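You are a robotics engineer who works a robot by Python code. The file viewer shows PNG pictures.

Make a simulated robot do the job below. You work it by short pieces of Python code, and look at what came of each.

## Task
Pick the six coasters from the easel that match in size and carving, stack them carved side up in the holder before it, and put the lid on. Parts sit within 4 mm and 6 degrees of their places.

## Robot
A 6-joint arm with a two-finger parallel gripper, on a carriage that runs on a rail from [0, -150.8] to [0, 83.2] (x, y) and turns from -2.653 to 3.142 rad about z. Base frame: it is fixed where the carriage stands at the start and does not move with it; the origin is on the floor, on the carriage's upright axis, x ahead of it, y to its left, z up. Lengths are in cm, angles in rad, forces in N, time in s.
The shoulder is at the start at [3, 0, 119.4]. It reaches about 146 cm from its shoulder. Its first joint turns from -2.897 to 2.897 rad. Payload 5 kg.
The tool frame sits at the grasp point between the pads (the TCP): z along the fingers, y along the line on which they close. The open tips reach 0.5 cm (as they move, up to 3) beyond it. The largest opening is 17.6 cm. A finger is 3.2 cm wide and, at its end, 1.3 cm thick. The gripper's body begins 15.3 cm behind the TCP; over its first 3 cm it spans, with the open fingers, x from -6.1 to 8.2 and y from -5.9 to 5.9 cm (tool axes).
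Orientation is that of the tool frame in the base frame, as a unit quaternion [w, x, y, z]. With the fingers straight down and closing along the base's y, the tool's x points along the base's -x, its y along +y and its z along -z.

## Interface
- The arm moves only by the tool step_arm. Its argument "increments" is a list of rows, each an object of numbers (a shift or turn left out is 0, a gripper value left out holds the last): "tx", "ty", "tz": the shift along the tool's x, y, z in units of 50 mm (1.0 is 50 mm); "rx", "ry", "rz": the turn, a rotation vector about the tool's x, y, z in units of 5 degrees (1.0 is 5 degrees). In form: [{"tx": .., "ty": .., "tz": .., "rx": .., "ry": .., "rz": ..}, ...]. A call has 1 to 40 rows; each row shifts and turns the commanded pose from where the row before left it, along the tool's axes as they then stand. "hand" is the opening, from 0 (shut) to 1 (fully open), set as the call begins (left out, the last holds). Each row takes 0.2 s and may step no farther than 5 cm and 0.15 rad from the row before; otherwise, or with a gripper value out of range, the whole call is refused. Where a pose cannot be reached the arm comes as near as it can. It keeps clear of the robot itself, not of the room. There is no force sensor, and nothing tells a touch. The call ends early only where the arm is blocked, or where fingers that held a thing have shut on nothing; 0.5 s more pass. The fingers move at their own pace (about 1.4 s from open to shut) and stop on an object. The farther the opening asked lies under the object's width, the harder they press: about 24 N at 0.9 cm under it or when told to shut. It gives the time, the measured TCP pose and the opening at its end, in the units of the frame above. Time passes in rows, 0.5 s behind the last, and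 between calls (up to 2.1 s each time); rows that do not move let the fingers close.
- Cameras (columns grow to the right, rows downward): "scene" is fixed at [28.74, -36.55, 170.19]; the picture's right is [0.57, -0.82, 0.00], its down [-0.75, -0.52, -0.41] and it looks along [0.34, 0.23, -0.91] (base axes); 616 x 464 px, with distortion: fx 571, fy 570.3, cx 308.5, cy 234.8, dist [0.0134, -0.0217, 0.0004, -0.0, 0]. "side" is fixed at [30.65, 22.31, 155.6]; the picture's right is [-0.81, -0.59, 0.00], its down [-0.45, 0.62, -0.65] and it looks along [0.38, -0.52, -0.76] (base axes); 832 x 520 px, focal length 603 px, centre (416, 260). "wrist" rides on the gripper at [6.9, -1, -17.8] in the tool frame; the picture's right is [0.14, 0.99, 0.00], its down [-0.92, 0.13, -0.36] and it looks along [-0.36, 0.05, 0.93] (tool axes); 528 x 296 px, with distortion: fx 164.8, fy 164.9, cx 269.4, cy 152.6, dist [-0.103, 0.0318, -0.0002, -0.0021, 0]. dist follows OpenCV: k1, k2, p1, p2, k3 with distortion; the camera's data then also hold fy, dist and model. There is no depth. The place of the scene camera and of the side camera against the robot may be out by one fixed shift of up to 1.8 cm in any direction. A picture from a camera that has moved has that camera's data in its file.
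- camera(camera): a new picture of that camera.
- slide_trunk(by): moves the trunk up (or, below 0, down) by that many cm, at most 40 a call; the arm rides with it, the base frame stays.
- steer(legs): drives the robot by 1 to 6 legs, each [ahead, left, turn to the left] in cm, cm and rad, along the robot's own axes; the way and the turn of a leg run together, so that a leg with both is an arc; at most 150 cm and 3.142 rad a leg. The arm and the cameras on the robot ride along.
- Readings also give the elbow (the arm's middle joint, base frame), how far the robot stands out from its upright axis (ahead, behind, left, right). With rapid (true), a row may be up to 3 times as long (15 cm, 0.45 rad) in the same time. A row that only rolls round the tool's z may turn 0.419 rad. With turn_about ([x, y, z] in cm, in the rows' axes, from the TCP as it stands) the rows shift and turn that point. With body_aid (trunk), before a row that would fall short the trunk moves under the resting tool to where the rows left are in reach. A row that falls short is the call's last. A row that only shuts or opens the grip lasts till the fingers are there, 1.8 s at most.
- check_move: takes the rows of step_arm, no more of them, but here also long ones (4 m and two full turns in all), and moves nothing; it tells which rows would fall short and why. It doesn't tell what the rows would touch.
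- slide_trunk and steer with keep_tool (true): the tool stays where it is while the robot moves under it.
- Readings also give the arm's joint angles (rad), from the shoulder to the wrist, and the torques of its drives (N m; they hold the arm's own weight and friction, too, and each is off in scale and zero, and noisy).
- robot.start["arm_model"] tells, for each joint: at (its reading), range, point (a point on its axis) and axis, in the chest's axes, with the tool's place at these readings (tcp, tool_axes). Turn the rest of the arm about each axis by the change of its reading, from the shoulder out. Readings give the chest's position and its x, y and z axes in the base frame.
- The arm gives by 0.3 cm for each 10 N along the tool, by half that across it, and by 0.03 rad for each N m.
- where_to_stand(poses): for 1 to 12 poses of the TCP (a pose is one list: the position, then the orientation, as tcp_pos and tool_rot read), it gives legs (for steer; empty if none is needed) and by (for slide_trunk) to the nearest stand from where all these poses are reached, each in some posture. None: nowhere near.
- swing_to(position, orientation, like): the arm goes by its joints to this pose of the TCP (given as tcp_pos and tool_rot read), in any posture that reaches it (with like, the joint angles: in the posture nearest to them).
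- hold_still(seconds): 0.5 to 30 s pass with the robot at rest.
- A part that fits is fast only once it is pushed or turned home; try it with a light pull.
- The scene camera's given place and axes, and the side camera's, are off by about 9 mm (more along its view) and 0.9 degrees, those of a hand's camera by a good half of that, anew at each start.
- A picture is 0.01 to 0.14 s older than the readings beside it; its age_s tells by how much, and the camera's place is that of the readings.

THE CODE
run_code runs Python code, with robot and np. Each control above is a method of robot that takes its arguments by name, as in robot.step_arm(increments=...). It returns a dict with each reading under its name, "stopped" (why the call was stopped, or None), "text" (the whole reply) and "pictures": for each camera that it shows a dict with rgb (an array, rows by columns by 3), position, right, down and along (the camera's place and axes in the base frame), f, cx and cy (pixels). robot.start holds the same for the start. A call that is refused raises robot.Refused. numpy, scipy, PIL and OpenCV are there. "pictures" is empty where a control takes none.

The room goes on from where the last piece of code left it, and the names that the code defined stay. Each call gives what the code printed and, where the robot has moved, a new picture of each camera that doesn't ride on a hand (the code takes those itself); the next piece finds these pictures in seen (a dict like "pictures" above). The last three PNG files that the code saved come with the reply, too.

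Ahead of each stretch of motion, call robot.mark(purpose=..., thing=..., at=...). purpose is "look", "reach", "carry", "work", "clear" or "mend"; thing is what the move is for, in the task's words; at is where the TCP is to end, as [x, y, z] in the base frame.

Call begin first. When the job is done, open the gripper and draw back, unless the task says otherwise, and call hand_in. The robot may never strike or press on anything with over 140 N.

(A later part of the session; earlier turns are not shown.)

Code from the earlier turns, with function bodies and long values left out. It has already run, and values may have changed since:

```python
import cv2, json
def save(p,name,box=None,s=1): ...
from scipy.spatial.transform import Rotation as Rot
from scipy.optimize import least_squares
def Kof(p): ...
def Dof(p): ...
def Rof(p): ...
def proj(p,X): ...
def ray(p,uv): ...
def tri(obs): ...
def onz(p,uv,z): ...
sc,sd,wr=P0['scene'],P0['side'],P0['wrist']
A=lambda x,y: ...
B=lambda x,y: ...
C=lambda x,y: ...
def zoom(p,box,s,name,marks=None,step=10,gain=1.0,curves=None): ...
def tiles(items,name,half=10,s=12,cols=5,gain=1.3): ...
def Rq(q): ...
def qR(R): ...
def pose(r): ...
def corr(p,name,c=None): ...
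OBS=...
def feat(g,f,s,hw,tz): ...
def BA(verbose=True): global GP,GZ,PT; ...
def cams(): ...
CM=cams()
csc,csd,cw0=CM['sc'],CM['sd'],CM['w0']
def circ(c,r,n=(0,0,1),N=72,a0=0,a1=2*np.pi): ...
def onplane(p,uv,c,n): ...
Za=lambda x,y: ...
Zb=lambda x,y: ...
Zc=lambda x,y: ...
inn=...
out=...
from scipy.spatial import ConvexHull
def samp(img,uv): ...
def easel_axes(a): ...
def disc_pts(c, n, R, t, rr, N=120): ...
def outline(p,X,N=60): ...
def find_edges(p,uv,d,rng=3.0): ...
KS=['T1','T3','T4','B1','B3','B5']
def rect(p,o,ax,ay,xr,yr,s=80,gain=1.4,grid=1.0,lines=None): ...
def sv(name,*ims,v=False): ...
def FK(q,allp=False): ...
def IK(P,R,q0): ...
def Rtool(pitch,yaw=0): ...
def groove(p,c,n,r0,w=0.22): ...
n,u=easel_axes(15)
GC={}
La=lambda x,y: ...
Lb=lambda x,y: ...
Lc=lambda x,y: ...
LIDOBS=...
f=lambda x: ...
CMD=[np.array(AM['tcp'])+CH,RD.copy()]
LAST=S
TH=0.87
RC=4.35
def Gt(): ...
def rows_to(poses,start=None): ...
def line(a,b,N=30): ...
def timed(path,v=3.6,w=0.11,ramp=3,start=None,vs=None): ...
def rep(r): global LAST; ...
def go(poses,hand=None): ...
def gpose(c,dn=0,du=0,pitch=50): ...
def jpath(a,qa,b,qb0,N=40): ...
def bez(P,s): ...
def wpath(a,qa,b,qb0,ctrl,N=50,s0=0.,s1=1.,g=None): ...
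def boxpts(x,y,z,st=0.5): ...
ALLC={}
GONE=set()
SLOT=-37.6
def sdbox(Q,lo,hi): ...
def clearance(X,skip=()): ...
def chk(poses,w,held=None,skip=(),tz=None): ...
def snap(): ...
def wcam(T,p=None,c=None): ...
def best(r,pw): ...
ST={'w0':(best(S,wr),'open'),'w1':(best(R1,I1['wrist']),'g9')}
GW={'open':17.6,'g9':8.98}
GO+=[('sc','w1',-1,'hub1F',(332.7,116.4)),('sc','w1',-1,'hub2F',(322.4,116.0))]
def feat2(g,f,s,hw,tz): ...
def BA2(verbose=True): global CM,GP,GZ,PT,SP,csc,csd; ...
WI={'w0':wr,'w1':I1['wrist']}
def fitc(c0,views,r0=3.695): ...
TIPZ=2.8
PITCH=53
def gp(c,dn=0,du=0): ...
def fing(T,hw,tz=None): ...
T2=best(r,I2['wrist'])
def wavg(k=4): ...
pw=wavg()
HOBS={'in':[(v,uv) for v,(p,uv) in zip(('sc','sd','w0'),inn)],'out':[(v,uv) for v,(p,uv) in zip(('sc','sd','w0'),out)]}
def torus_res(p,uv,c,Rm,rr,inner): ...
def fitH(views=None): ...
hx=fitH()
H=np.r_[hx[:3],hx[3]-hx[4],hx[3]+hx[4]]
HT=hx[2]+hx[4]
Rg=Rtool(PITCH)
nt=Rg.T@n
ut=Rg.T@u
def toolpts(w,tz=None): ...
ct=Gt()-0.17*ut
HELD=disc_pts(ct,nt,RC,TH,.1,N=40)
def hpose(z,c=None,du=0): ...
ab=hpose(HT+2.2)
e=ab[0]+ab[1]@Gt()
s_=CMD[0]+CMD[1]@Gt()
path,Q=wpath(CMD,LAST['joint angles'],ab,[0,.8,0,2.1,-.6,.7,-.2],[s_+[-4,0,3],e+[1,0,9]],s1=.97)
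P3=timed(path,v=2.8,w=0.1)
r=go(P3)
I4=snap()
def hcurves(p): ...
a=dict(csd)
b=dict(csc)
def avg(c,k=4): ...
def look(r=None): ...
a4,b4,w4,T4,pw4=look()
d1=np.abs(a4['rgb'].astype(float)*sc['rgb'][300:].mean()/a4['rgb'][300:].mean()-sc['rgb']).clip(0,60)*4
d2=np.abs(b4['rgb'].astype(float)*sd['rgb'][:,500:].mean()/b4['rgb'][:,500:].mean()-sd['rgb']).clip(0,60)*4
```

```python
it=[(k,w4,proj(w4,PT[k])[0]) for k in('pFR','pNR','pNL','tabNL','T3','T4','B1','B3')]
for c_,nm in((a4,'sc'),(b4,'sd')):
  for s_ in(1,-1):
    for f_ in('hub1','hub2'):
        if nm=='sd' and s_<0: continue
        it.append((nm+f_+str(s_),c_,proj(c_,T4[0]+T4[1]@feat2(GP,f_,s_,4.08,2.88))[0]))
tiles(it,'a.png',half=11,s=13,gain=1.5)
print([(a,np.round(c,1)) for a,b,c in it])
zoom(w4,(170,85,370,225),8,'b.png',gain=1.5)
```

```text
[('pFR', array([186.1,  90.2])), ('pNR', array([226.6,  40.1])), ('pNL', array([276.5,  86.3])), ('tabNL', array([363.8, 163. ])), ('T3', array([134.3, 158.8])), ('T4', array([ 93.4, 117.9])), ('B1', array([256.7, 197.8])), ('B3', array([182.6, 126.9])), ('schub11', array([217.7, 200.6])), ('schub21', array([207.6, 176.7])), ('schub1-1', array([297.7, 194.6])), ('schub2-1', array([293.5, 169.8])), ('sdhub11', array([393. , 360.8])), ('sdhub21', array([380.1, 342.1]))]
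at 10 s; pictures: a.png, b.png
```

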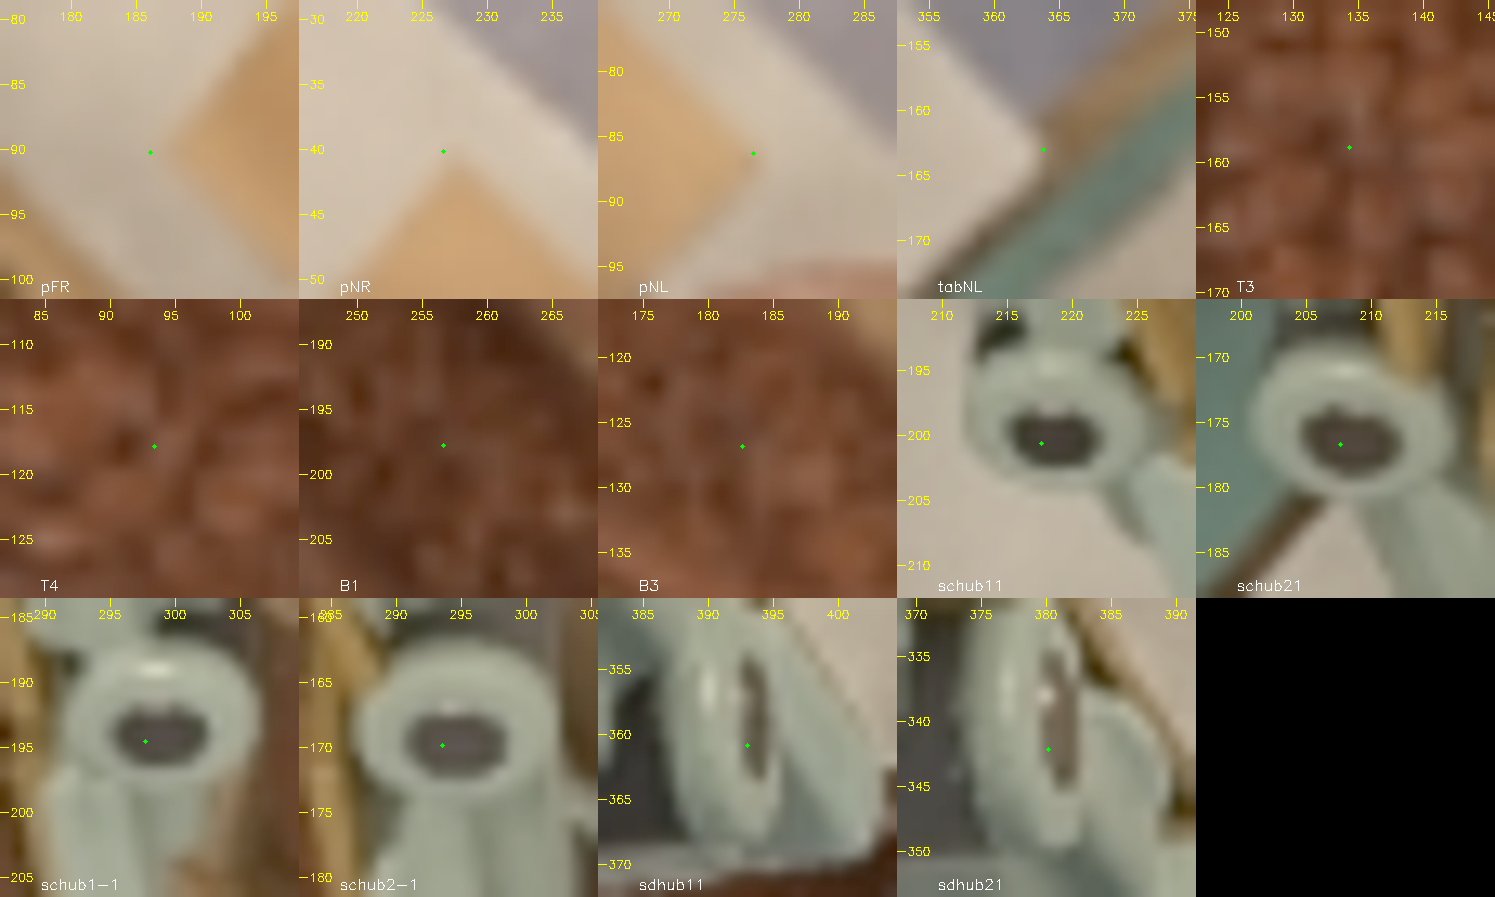

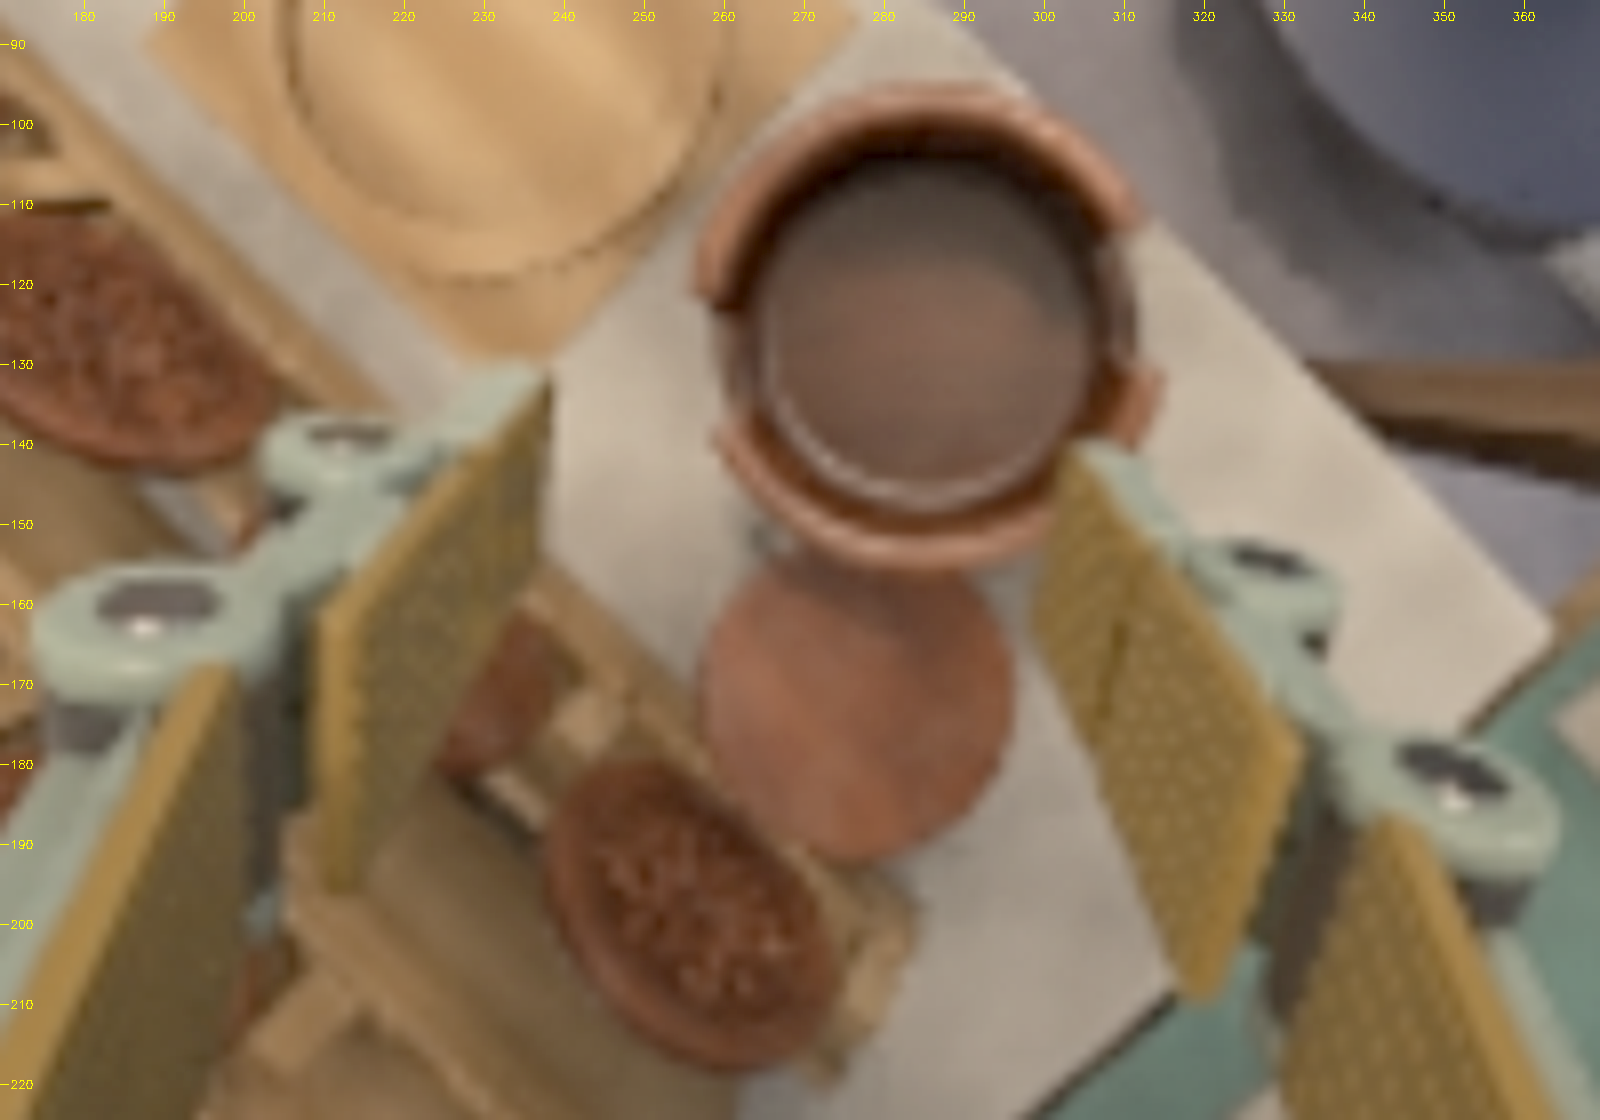

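```python
ST['w4']=(T4,'g8');GW['g8']=8.0;WI['w4']=pw4
ST['w2']=(T2,'g9');WI['w2']=pw
for k,uv in(('pFR',(186.7,90.1)),('pNR',(227.7,40.4)),('pNL',(277.8,87.0)),('tabNL',(364.2,163.5))): OBS[k]['w4']=uv
for k,uv in(('T1',(268,153.6)),('T3',(114.5,133.2)),('T4',(28.5,121.6)),('B1',(280.4,70.2)),('B3',(103,46.9))): OBS[k]['w2']=uv
GO+=[('sc','w4',1,'hub1',(218.6,200.2)),('sc','w4',1,'hub2',(208.5,176.5)),('sc','w4',-1,'hub1',(298.8,194)),('sc','w4',-1,'hub2',(294.6,169.7)),('sd','w4',1,'hub1',(393.6,358.9)),('sd','w4',1,'hub2',(380.9,339.9))]
Zd=lambda x,y:(170+x/8-.5,85+y/8-.5)
GO+=[('w4','w4',-1,'hub1',Zd(347,436)),('w4','w4',-1,'hub2',Zd(158,601)),('w4','w4',1,'hub1',Zd(1268,558)),('w4','w4',1,'hub2',Zd(1452,769)),('w4','w4',-1,'tipN',Zd(553,372)),('w4','w4',1,'tipN',Zd(1070,447)),('w4','w4',1,'tipF',Zd(1028,620))]
BA2()
def upd(p,name):
    q=dict(CM[name]);q['rgb']=p['rgb'];return q
a4,b4,w4=upd(a4,'sc'),upd(b4,'sd'),CM['w4']
Fa=lambda x,y:(225+x/13-.5,165+y/13-.5);Fb=lambda x,y:(290+x/11-.5,345+y/11-.5)
FO=[(a4,[Fa(*q) for q in[(245,765),(205,650),(203,550),(235,450),(310,355),(400,295),(520,270),(620,287),(720,340),(790,430),(822,560),(805,680),(745,790)]]),
(b4,[Fb(*q) for q in[(600,200),(700,212),(800,262),(880,345),(935,700),(860,800),(740,878),(610,907),(480,885),(360,805),(280,690),(252,550),(275,420),(350,300),(470,222)]]),
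(w4,[Zd(*q) for q in[(765,568),(718,625),(698,700),(720,785),(790,848),(860,865),(940,835),(1000,765),(1015,690),(990,615),(955,575)]])]
def nrm(t,az): t,az=np.radians([t,az]);return np.array([np.sin(t)*np.cos(az),np.sin(t)*np.sin(az),np.cos(t)])
def hullres(p,X,uv):
    h=ConvexHull(proj(p,X)).equations; return (np.array(uv)@h[:,:2].T+h[:,2]).max(1)
f=lambda x:np.concatenate([hullres(p,disc_pts(x[:3],nrm(x[3],x[4]),x[5],TH,.3),uv) for p,uv in FO])
o=least_squares(f,[62,-4,80,20,180,4.35],diff_step=1e-4);print(o.x.round(2),o.fun.round(1));FC=o.x
HOBS={'in':[('sc',[Za(*q) for q in[(170,470),(200,375),(280,280),(400,222),(520,210),(640,235),(730,300),(800,540),(770,635),(690,725),(580,778),(470,792),(350,765),(250,705)]]),inn[1] and ('sd',inn[1][1])],'out':[('sc',out[0][1]),('sd',out[1][1])]}
h0=fitH()
def shift(p,q,box):
    x0,y0,x1,y1=box;A_=p['rgb'][y0:y1,x0:x1].astype(np.float32).mean(2);B_=q['rgb'][y0:y1,x0:x1].astype(np.float32).mean(2)
    _,W=cv2.findTransformECC(A_,B_,np.eye(2,3,dtype=np.float32),cv2.MOTION_TRANSLATION,(3,100,1e-6),None,1);return W[:,2]
s1=shift(sc,a4,(222,230,298,296));s2=shift(sd,b4,(385,375,462,442));print(s1,s2)
print(tri([(csc,proj(csc,h0[:3])[0]+s1),(csd,proj(csd,h0[:3])[0]+s2)]))
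print('true-meas',SP['w4'][0]-CMD[0])
```

```text
scene [-0.28 -0.33  0.6 ] [-0.17 -0.17 -0.22]
side [-0.59  0.58  1.55] [ 0.08 -0.07 -0.01]
wrist [ 0.15 -0.56  0.72] [0.53 0.41 0.25]
grip [1.56 1.73 1.7  4.51 1.72 1.82 9.52 1.51 0.23 9.09] {'open': array([8.86, 0.49]), 'g9': array([4.58, 2.81]), 'g8': array([4.08, 2.89])}
w0 [-0.02 -0.03 -0.05] [ 0.02  0.   -0.12]
w1 [-0.06  0.07 -0.03] [ 0.03  0.   -0.01]
w4 [ 0.01 -0.07  0.03] [-0.01  0.01  0.06]
w2 [0.06 0.03 0.06] [-0.03 -0.01  0.03]
pFL [ 63.52 -16.34  78.29] [0.1  0.08 0.14]
pFR [ 63.46 -31.26  78.29] [0.1  0.1  0.14]
pNR [ 49.22 -31.18  78.29] [0.1  0.1  0.14]
pNL [ 49.23 -16.31  78.29] [0.1  0.08 0.14]
tabNL [47.72  8.85 78.11] [0.11 0.16 0.26]
pinR [ 82.77 -34.86 111.83] [0.1  0.1  0.09]
pinL [ 82.79 -12.86 111.83] [0.08 0.06 0.09]
sTL [ 82.85 -11.86 112.85] [0.1  0.06 0.1 ]
mat [ 70.97 -79.47  78.92] [0.23 0.64 0.46]
T1 [75.52 -3.49 90.4 ] [0.09 0.06 0.09]
T3 [ 75.45 -23.85  90.4 ] [0.08 0.08 0.09]
T4 [ 75.38 -33.99  90.41] [0.08 0.11 0.09]
B1 [67.95 -3.44 83.78] [0.08 0.06 0.12]
B3 [ 67.95 -23.76  83.79] [0.08 0.09 0.11]
B5 [ 67.86 -44.18  83.79] [0.1  0.14 0.12]
eTL [76.47  2.26 90.29] [0.12 0.08 0.16]
eBL [68.99  2.36 83.78] [0.11 0.08 0.18]
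rms 0.5719934459884942
[ 62.23  -3.81  79.77  22.96 179.4    4.37] [-0.2 -0.2  0.   0.1  0.   0.2  0.3  0.3  0.6  0.5  0.  -0.3 -0.4 -0.4
 -0.   0.  -0.2  1.3  0.5 -0.1 -0.   0.  -0.2 -0.1 -0.3 -0.2 -0.1 -0.2
 -0.2 -0.3  0.   0.3  0.2  0.4 -0.4 -0.4 -0.1 -0.3 -0.4]
holder [54.19 -9.18 84.82  5.07  0.35] 0.045
[-0.01324715  0.37093174] [0.5140201  0.06161603]
(array([54.13182941, -9.21670332, 84.81793743]), [array([-0.,  0.]), array([-0., -0.])])
true-meas [ 0.00136621 -0.04100838 -0.0481029 ]
at 10 s; pictures: none, as the robot has not moved
```

```python
H=np.array([54.13,-9.22,84.82,4.72,5.42]);HT=85.17;TAB=77.95
t0,R0=SP['w0'];t4,R4_=SP['w4']
ims=[rect(c,t+R@[0,0,0],R[:,1]*sg,-R[:,2],(hw-1,hw+4.5),(-tz-1,-tz+11),s=70,grid=.5) for c,t,R,sg,hw,tz in((csd,t0,R0,1,8.8,.5),(csc,t0,R0,-1,8.8,.5),(a4,t4,R4_,1,4,2.9),(a4,t4,R4_,-1,4,2.9))]
sv('a.png',*ims)
zoom(b4,(160,0,460,400),3,'b.png',gain=1.7,step=20)
zoom(a4,(160,0,330,230),5,'c.png',gain=1.4)
```

```text
at 10 s; pictures: a.png, b.png, c.png
```

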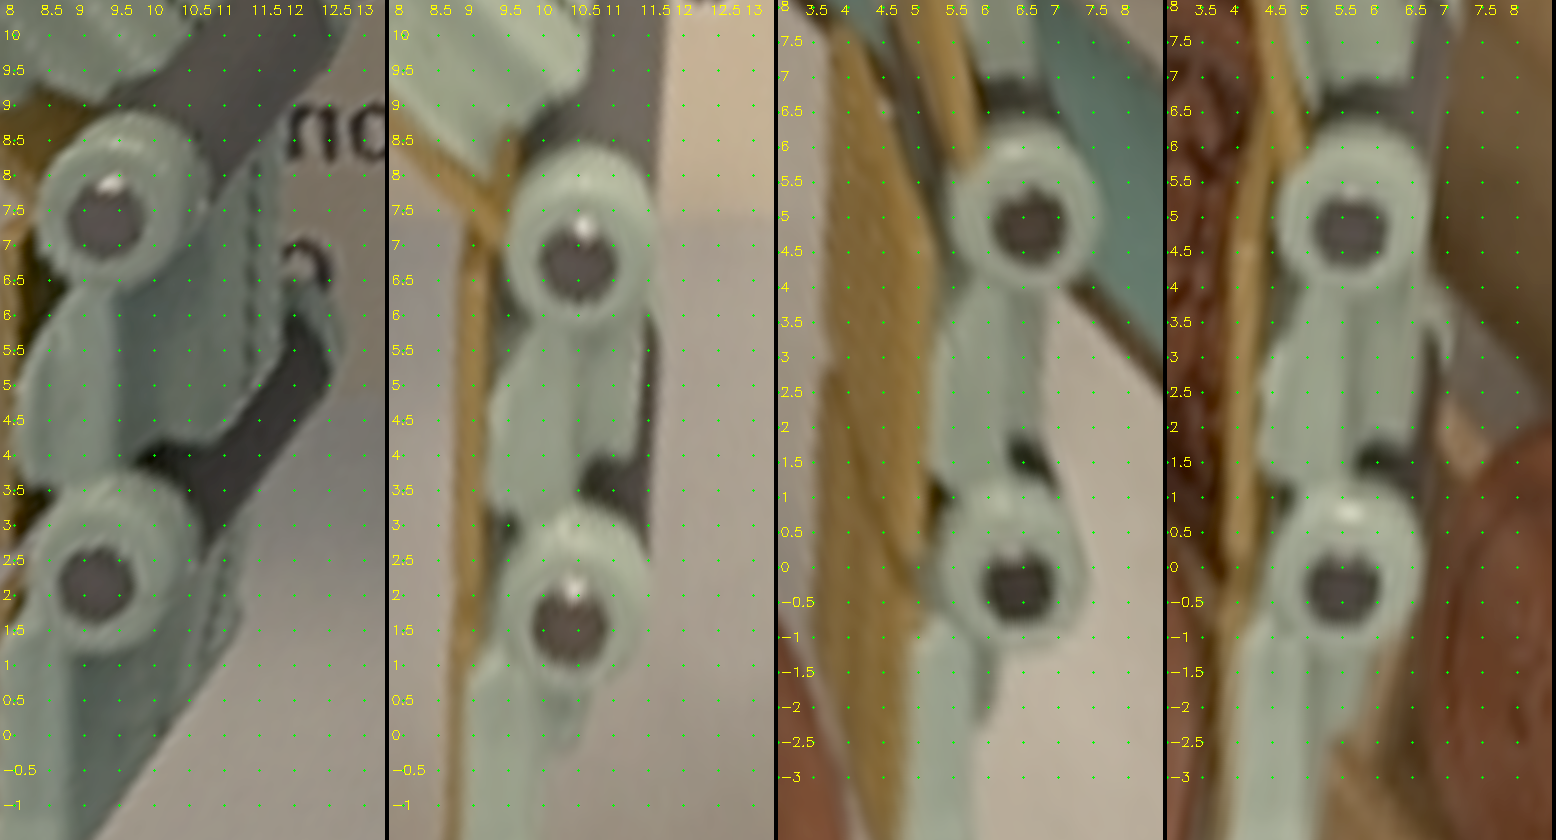

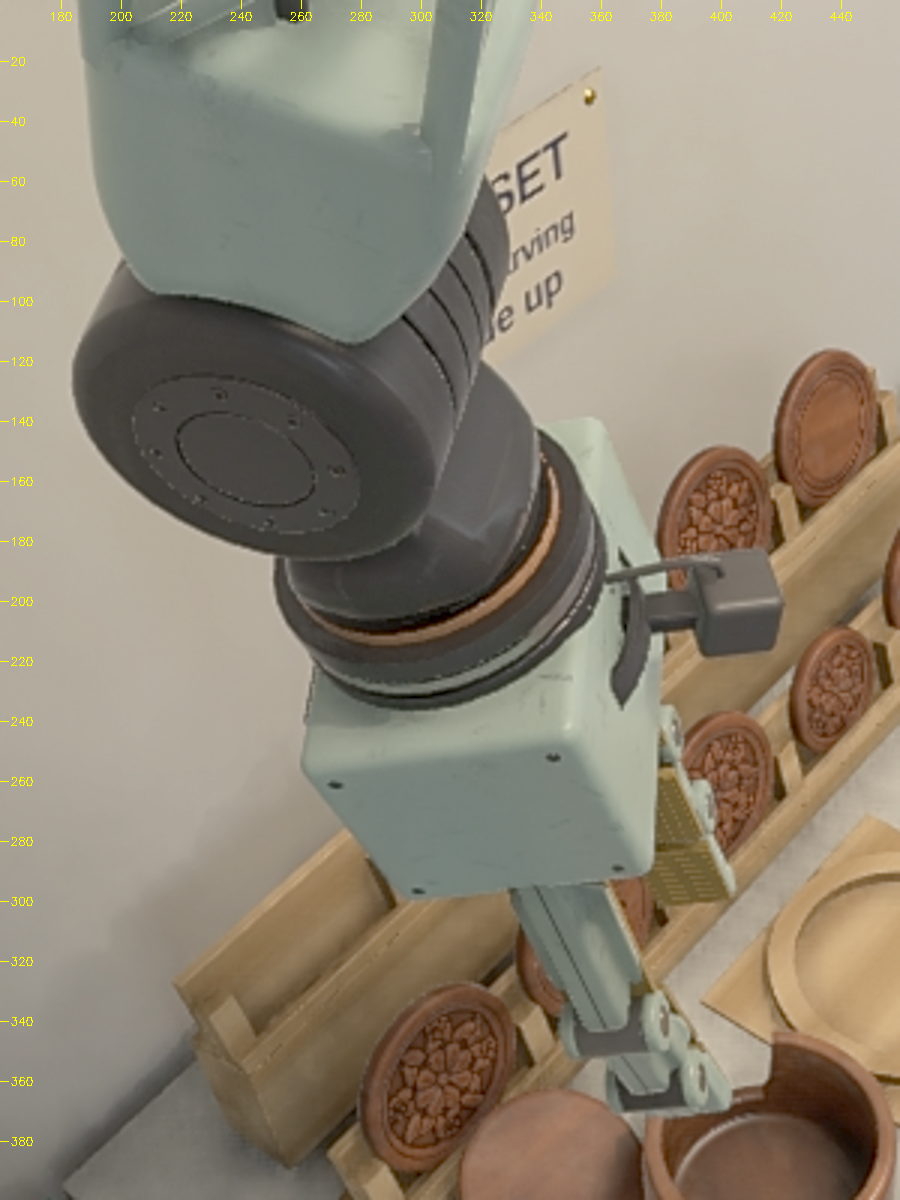

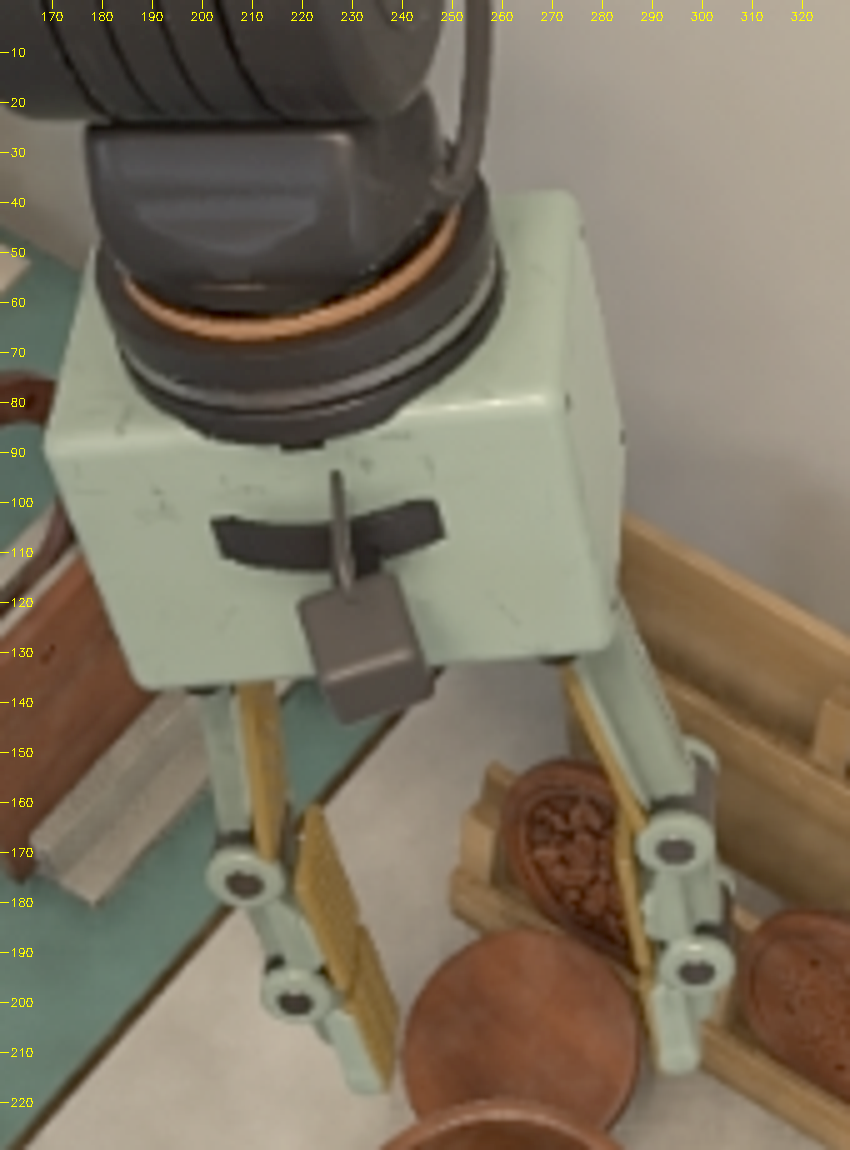

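```python
for k in KS:
    vs=[csc,csd]+([CM['w1'],CM['w2']] if k!='B5' else [])
    GC[k]=fitc(PT[k]-0.2*n,vs)[0]
print({k:v.round(2) for k,v in GC.items()})
for r_,k in(('T','T3'),('B','B3')):
    for i in range(5): ALLC[r_+str(i+1)]=GC[k]+[0,(2-i)*10.17,0]
f=lambda x:np.concatenate([np.linalg.norm(onz(CM[v],uv,x[2])[:,:2]-x[:2],axis=1)-x[3] for v,uv in LIDOBS])
LG=least_squares(f,[54,-44,80,4.5]).x;print('lid',LG.round(2))
print('table edge',onz(csd,[(605.3,222.3)],TAB).round(2),onz(csc,[(157,238.6),(344.5,367.2),(269.5,315.7)],TAB).round(2))
# belly radius from the silhouette
for p,uv in((csc,Za(867,560)),(csc,Za(860,680)),(csd,Zb(143,580)),(csd,Zb(978,600))):
    d=ray(p,uv)[0];o_=p['position'][:2]-h0[:2];t=-(o_@d[:2])/(d[:2]@d[:2]);print('belly r,z',np.linalg.norm(o_+t*d[:2]).round(2),(p['position'][2]+t*d[2]).round(1))
def toolpts(w,tz=None):
    tz=TIPZ if tz is None else tz; L=[]
    for s in(1,-1):
        rib=np.array([[x,s*(w/2+np.interp(b,[0,.5,1.5,2.7,3.5],[1.2,1.55,1.9,2.25,2.45])),tz-b] for x in(-.65,0,.65) for b in np.arange(0,3.6,.2)])
        hub=np.array([[x,s*(w/2+1.75+1.1*np.cos(a)),tz-4.5+1.1*np.sin(a)] for x in(-1.75,-.9,0,.9,1.75) for a in np.linspace(0,6.28,20)])
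        L+=[boxpts((-1.6,1.6),(s*w/2,s*(w/2+1.25)),(tz-3.6,tz),.25),rib,hub,boxpts((-1.7,1.7),(s*w/2,s*(w/2+2.95)),(-15,tz-4.5),1)]
    L+=[boxpts((-6.1,9.5),(-6,6),(-24,-15.3),2),boxpts((-10.5,-6),(-3.5,3.5),(-25,-18.3),2),boxpts((-6.5,6.5),(-6.5,6.5),(-39,-28),3)]
    return np.vstack(L)
_cl=clearance
def clearance(X,skip=()):
    D={}
    D['wall']=(82.7-X[:,0]).min(); D['table']=min(sdbox(X,(47.6,-150,70),(83,9,TAB)).min(),sdbox(X,(33,9,70),(83,100,TAB)).min())
    D['plate']=min(sdbox(X,(49.2,-31.2,70),(63.5,-16.3,78.3)).min(),sdbox(np.c_[np.hypot(X[:,0]-56.35,X[:,1]+23.77),X[:,2]],(-9,70),(6.9,79.2)).min())
    for k,c in ALLC.items():
        if k in GONE: continue
        d=X-c;Q=np.c_[d@n,np.hypot(d@u,d[:,1])];D[k]=sdbox(Q,(0,-9),(TH,RC)).min()
    for k in('T3','B3'):
        d=X-ALLC[k];Q=np.c_[d@n,d[:,1],d@u]
        D['board'+k[0]]=sdbox(Q,(.9,-26.1,-5),(1.55,26.1,.43)).min()
        D['lip'+k[0]]=sdbox(Q,(-.9,-26.1,-6),(-.15,26.1,-3.55)).min()
        Q2=Q.copy();Q2[:,1]=Q[:,1]-(np.clip(np.floor(Q[:,1]/10.17),-3,2)+.5)*10.17
        D['div'+k[0]]=sdbox(Q2,(-.12,-.68,-5),(.9,.68,-.86)).min()
    D['riser']=sdbox(X,(73.3,-50,78),(77.6,2.4,85.7)).min()
    d=X[:,:2]-H[:2];r=np.hypot(*d.T);a=(np.degrees(np.arctan2(d[:,1],d[:,0]))-SLOT)%180;a=np.minimum(a,180-a)
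    s2=np.minimum(sdbox(np.c_[r,X[:,2]],(4.95,70),(5.2,HT-.25))-.25,sdbox(np.c_[r,X[:,2]],(5,70),(5.75,83.5)))
    s3=np.radians(18-a)*r
    D['holder']=(np.hypot(np.maximum(s2,0),np.maximum(s3,0))+np.minimum(np.maximum(s2,s3),0)).min()
    rl=np.hypot(*(X[:,:2]-LG[:2]).T)
    D['lid']=min(sdbox(np.c_[rl,X[:,2]],(-9,70),(5.55,80.3)).min(),sdbox(np.c_[rl,X[:,2]],(-9,70),(1.2,82.8)).min())
    D['stand']=sdbox(X,(56,13,70),(76,26,90.5)).min()
    for k in skip: D.pop(k,None)
    k=min(D,key=D.get);return round(float(D[k]),2),k
def chk(poses,w,held=None,skip=(),tz=None,g=None):
    TP=toolpts(w,tz); g=Gt() if g is None else g
    for P,R in poses:
        print((P+R@g).round(1),clearance(P+TP@R.T,skip),'' if held is None else clearance(P+held@R.T,skip))
Rz=lambda a:Rot.from_euler('z',a,degrees=True).as_matrix()
gF=np.array([-0.75,0,2.82-0.85]); cF=np.array([62.23,-3.81,79.88])
Rf=Rtool(92,3); graspF=(cF-Rf@gF,Rf); chk([graspF],9.6,g=gF)
q=IK(*graspF,LAST['joint angles'])[0];print(np.degrees(q).round())
cE=np.array([49.3,-35.65,TAB+TH/2])
for yw in(-90,90):
    R=Rtool(114,yw);P=cE+[0,0,.75]-R@gF; chk([(P,R)],9.6,g=gF)
    for q0 in([.7,.8,0,2.3,1,.4,0],[.7,.8,0,2.3,-1,-.4,0],[.7,.8,0,2.3,-1,.4,0]): print(yw,np.degrees(IK(P,R,q0)[0]).round())
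gP=np.array([0,0,3.0+RC-1.8])
for ro in(90,-90):
    R=Rtool(0,0)@Rz(ro)
    for q0 in([1.3,1.4,0,2.3,-1.5,-1.5,0],[1.3,1.4,0,2.3,1.5,1.5,0]): print('pinch',ro,np.degrees(IK(cE-R@gP,R,q0)[0]).round())
    R=Rtool(51,52)@Rz(ro); print('place',ro,np.degrees(IK(np.array([54.7,-8.4,82.4])-R@gP,R,[.6,.8,0,2.4,-1.2,-.7,0])[0]).round())
```

```text
{'T1': array([75.27, -3.46, 90.43]), 'T3': array([ 75.28, -23.83,  90.35]), 'T4': array([ 75.28, -34.03,  90.35]), 'B1': array([67.76, -3.42, 83.87]), 'B3': array([ 67.82, -23.82,  83.74]), 'B5': array([ 67.72, -44.21,  83.78])}
lid [ 55.04 -44.23  79.33   4.53]
table edge [[ 47.53 -56.55  77.95]] [[ 47.78   8.98  77.95]
 [ 47.51 -30.45  77.95]
 [ 47.61 -15.58  77.95]]
belly r,z 5.5 81.4
belly r,z 5.28 76.3
belly r,z 5.54 82.4
belly r,z 5.57 81.9
[62.2 -3.8 79.9] (0.24, 'holder') 
[  4.  46.   0. 127.  -2.   9.  -5.]
[ 49.3 -35.6  79.1] (0.08, 'table') 
-90 [ 47.  51.   0. 117.  30.  34.  15.]
-90 [  47.   51.    0.  117. -150.  -34.  195.]
-90 [ 47.  51.   0. 117.  30.  34.  15.]
[ 49.3 -35.6  79.1] (0.08, 'table') 
90 [ 25.  49.   0. 137. 234.  27.  12.]
90 [  25.   49.    0.  137. -126.   27.   12.]
90 [  25.   49.    0.  137. -126.   27.   12.]
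pinch 90 [ 78.  89.   0. 134. -81. -98.  48.]
pinch 90 [  78.   89.    0.  134.   99.   98. -132.]
place 90 [ 37.  48.   0. 144. -75. -41.  71.]
pinch -90 [  78.   89.    0.  134.  -81.  -98. -132.]
pinch -90 [ 78.  89.   0. 134.  99.  98.  48.]
place -90 [  37.   48.    0.  144.  -75.  -41. -109.]
at 10 s; pictures: none, as the robot has not moved
```

```python
gF=np.array([-0.6,0,2.82-0.9]); Rf=Rtool(93,5); graspF=(cF-Rf@gF,Rf)
preF=(graspF[0]+[0.2,0,3.6],Rf)
s_=CMD[0]+CMD[1]@gF; e=preF[0]+Rf@gF
path,Q=wpath(CMD,LAST['joint angles'],preF,[0,.8,0,2.2,0,.15,0],[e+[0,0,9.5],e+[0,0,7]],s1=.7,g=gF)
P5=timed(path,v=2.2,w=0.1); chk(P5+[graspF],9.7,g=gF,tz=2.75)
t=robot.check_move(increments=rows_to(P5))['text'];print(t)
TP=toolpts(9.7,2.75)
if 'every row' in t and min(clearance(P+TP@R.T)[0] for P,R in P5)>0.6:
    robot.mark(purpose='mend',thing='fallen coaster: pick it up by its rim',at=list(map(float,graspF[0])))
    r=go(P5,hand=9.7); a5,b5,w5,T5,pw5=look()
    XF=disc_pts(cF,nrm(22,180),RC,TH,.3)
    zoom(w5,(180,85,360,205),8,'a.png',curves=[outline(w5,XF)[0]]+hcurves(w5),gain=1.6)
    sv('b.png',zoom(b5,(280,320,400,450),6,None,gain=1.5,curves=[outline(b5,XF)[0]]),zoom(a5,(215,135,335,265),6,None,gain=1.4,curves=[outline(a5,XF)[0]]))
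```

```text
[58.5 -7.7 94.2] (7.47, 'holder') 
[59.2 -7.  93.9] (7.49, 'holder') 
[60.2 -6.  93.4] (7.31, 'holder') 
[61.  -5.2 92.6] (6.69, 'B2') 
[61.6 -4.6 91.7] (6.0, 'B2') 
[62.  -4.2 90.6] (5.0, 'holder') 
[62.3 -4.  89.1] (3.44, 'holder') 
[62.4 -3.8 87.1] (1.69, 'holder') 
[62.4 -3.8 85.2] (1.06, 'holder') 
[62.4 -3.8 84. ] (0.76, 'holder') 
[62.4 -3.8 83.5] (0.75, 'holder') 
[62.2 -3.8 79.9] (0.55, 'holder') 
every row is in reach
t 12.9 stop None tcp [61.84 -3.92 85.57] err [-0.09 -0.07  0.14] rot [-0.1   0.09  0.16] w 9.68 q [  3.  43.   0. 126.  -3.  14.  -6.] tq [-0.39, -57.79, -1.47, -2.8, 0.23, -0.1, -0.14] trunk [-16.1, 18.9]
at 13 s; pictures: scene, side, a.png, b.png
```

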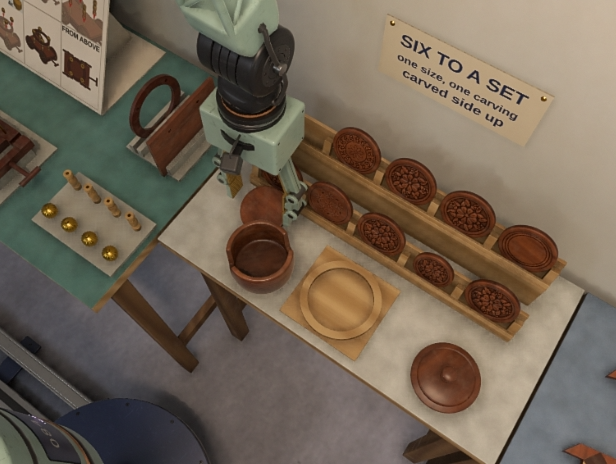

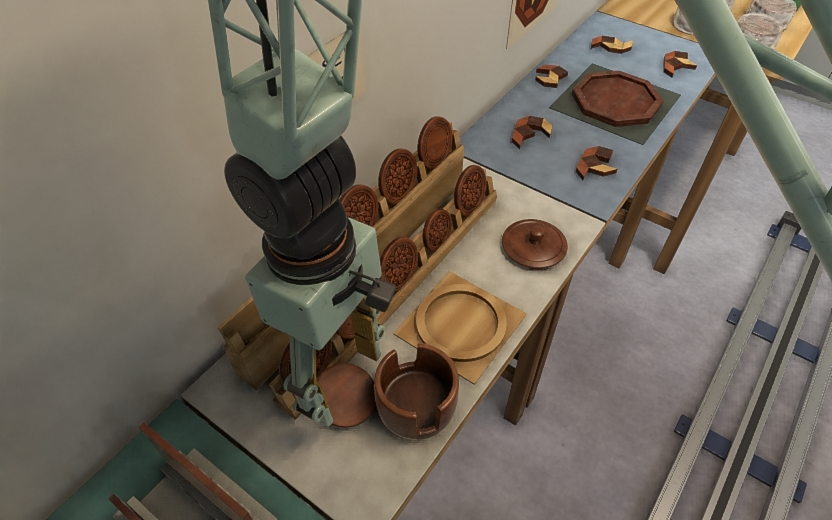

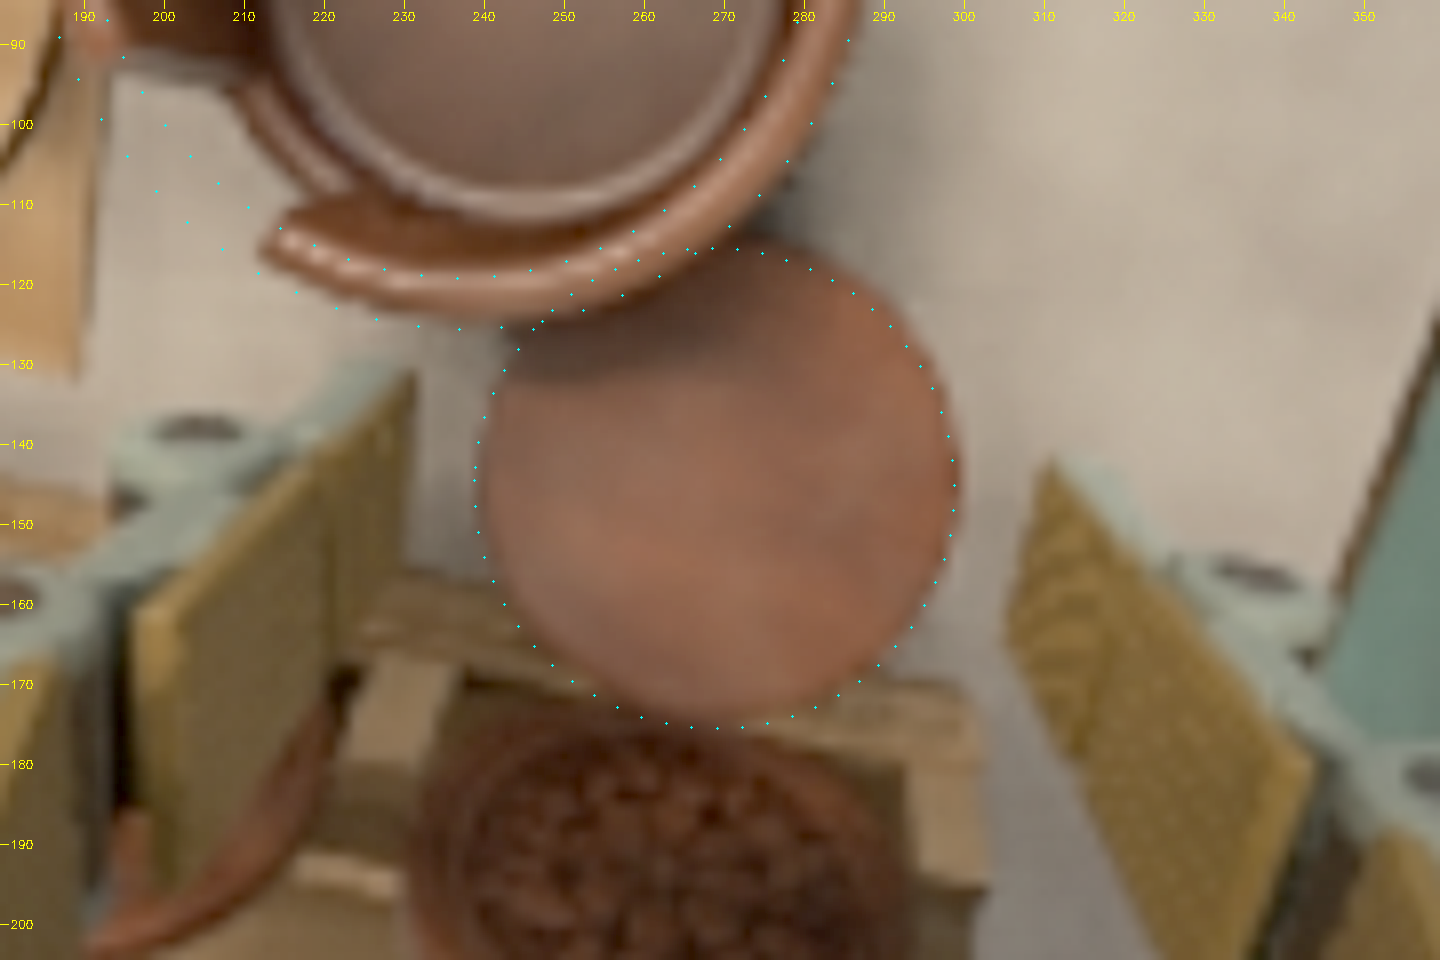

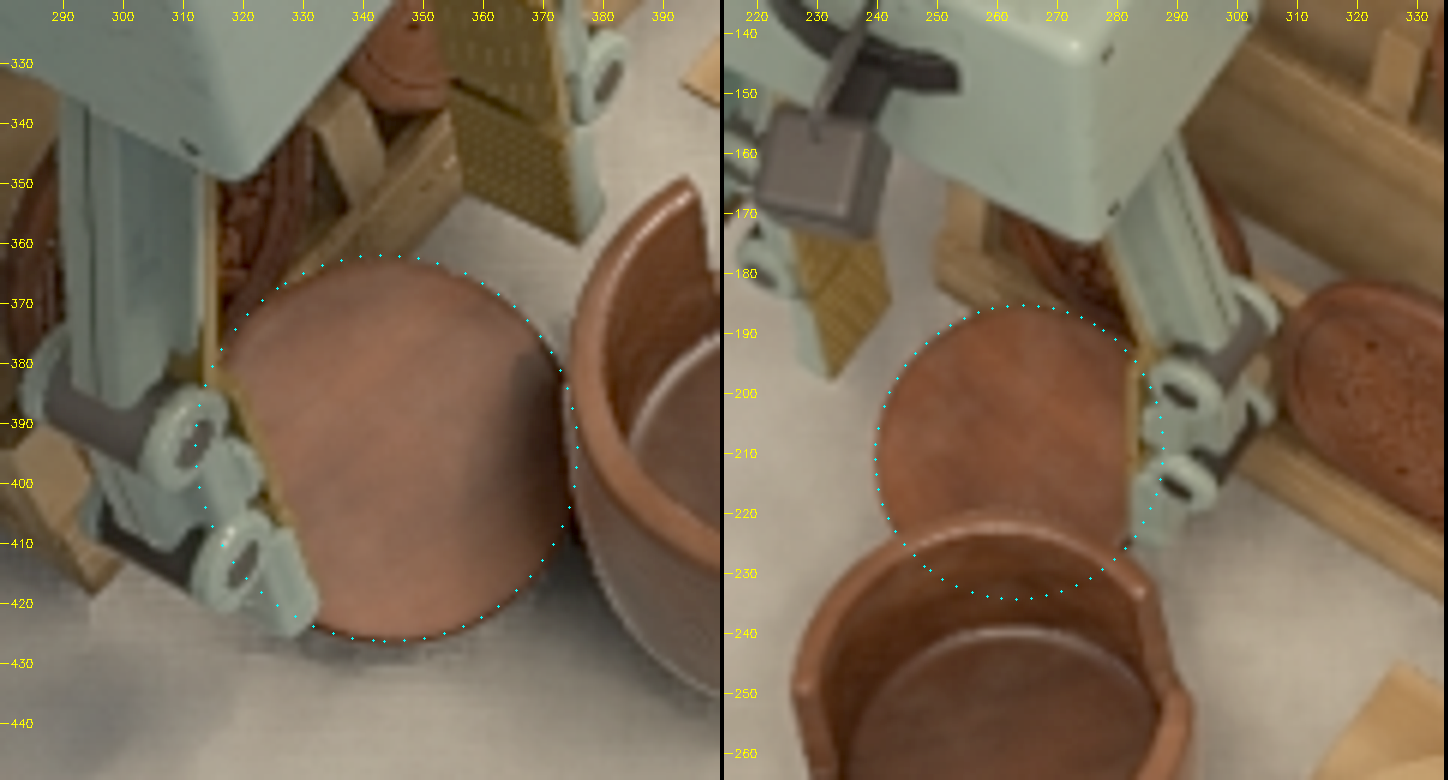

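```python
tg=(graspF[0]+[0,0.05,-0.05],Rf)
r=go(timed(line(CMD,tg,10),v=1.2,ramp=2))
if not r['stopped']:
    r=go([tg],hand=7.8)
    if r['width']>8.3:
        a=(tg[0]+[0.15,0.5,1.5],Rf); b=(tg[0]+[0.3,0.6,4.0],Rf); c=(tg[0]+[0.3,0.2,9.0],Rf)
        r=go(timed(line(CMD,a,5)+line(a,b,5)+line(b,c,5),vs=[1.2]*5+[2]*5+[2.6]*5,ramp=2))
a6,b6,w6,T6,pw6=look()
nF=Rf.T@nrm(22,180); HF=disc_pts(gF,nF,RC,TH,.3,N=40); XF=T6[0]+HF@T6[1].T
zoom(w6,(180,85,360,205),8,'a.png',curves=[outline(w6,XF)[0]],gain=1.6)
sv('b.png',zoom(b6,(260,290,400,420),6,None,gain=1.5,curves=[outline(b6,XF)[0]]),zoom(a6,(215,125,335,255),6,None,gain=1.4,curves=[outline(a6,XF)[0]]))
```

```text
t 14.3 stop None tcp [61.6  -4.07 81.73] err [-0.13 -0.27 -0.05] rot [-0.21  0.09  0.16] w 9.68 q [  3.  46.   0. 127.  -3.  10.  -5.] tq [0.53, -60.01, -1.97, -1.07, 0.23, 0.14, -0.65] trunk [-16.1, 18.9]
t 14.8 stop None tcp [61.56 -3.98 81.83] err [-0.17 -0.18  0.05] rot [-0.21 -0.03  0.05] w 8.82 q [  3.  46.   0. 127.  -3.  10.  -5.] tq [-1.55, -58.66, -0.46, -0.22, 0.11, 0.28, -0.47] trunk [-16.1, 18.9]
t 16.6 stop None tcp [61.92 -3.68 90.85] err [-0.11 -0.08  0.07] rot [-0.21  0.09  0.16] w 8.82 q [  3.  38.   0. 126.  -2.  19.  -7.] tq [-0.23, -56.65, -1.21, -4.98, 0.02, -0.27, -0.36] trunk [-16.1, 18.9]
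at 17 s; pictures: scene, side, a.png, b.png
```

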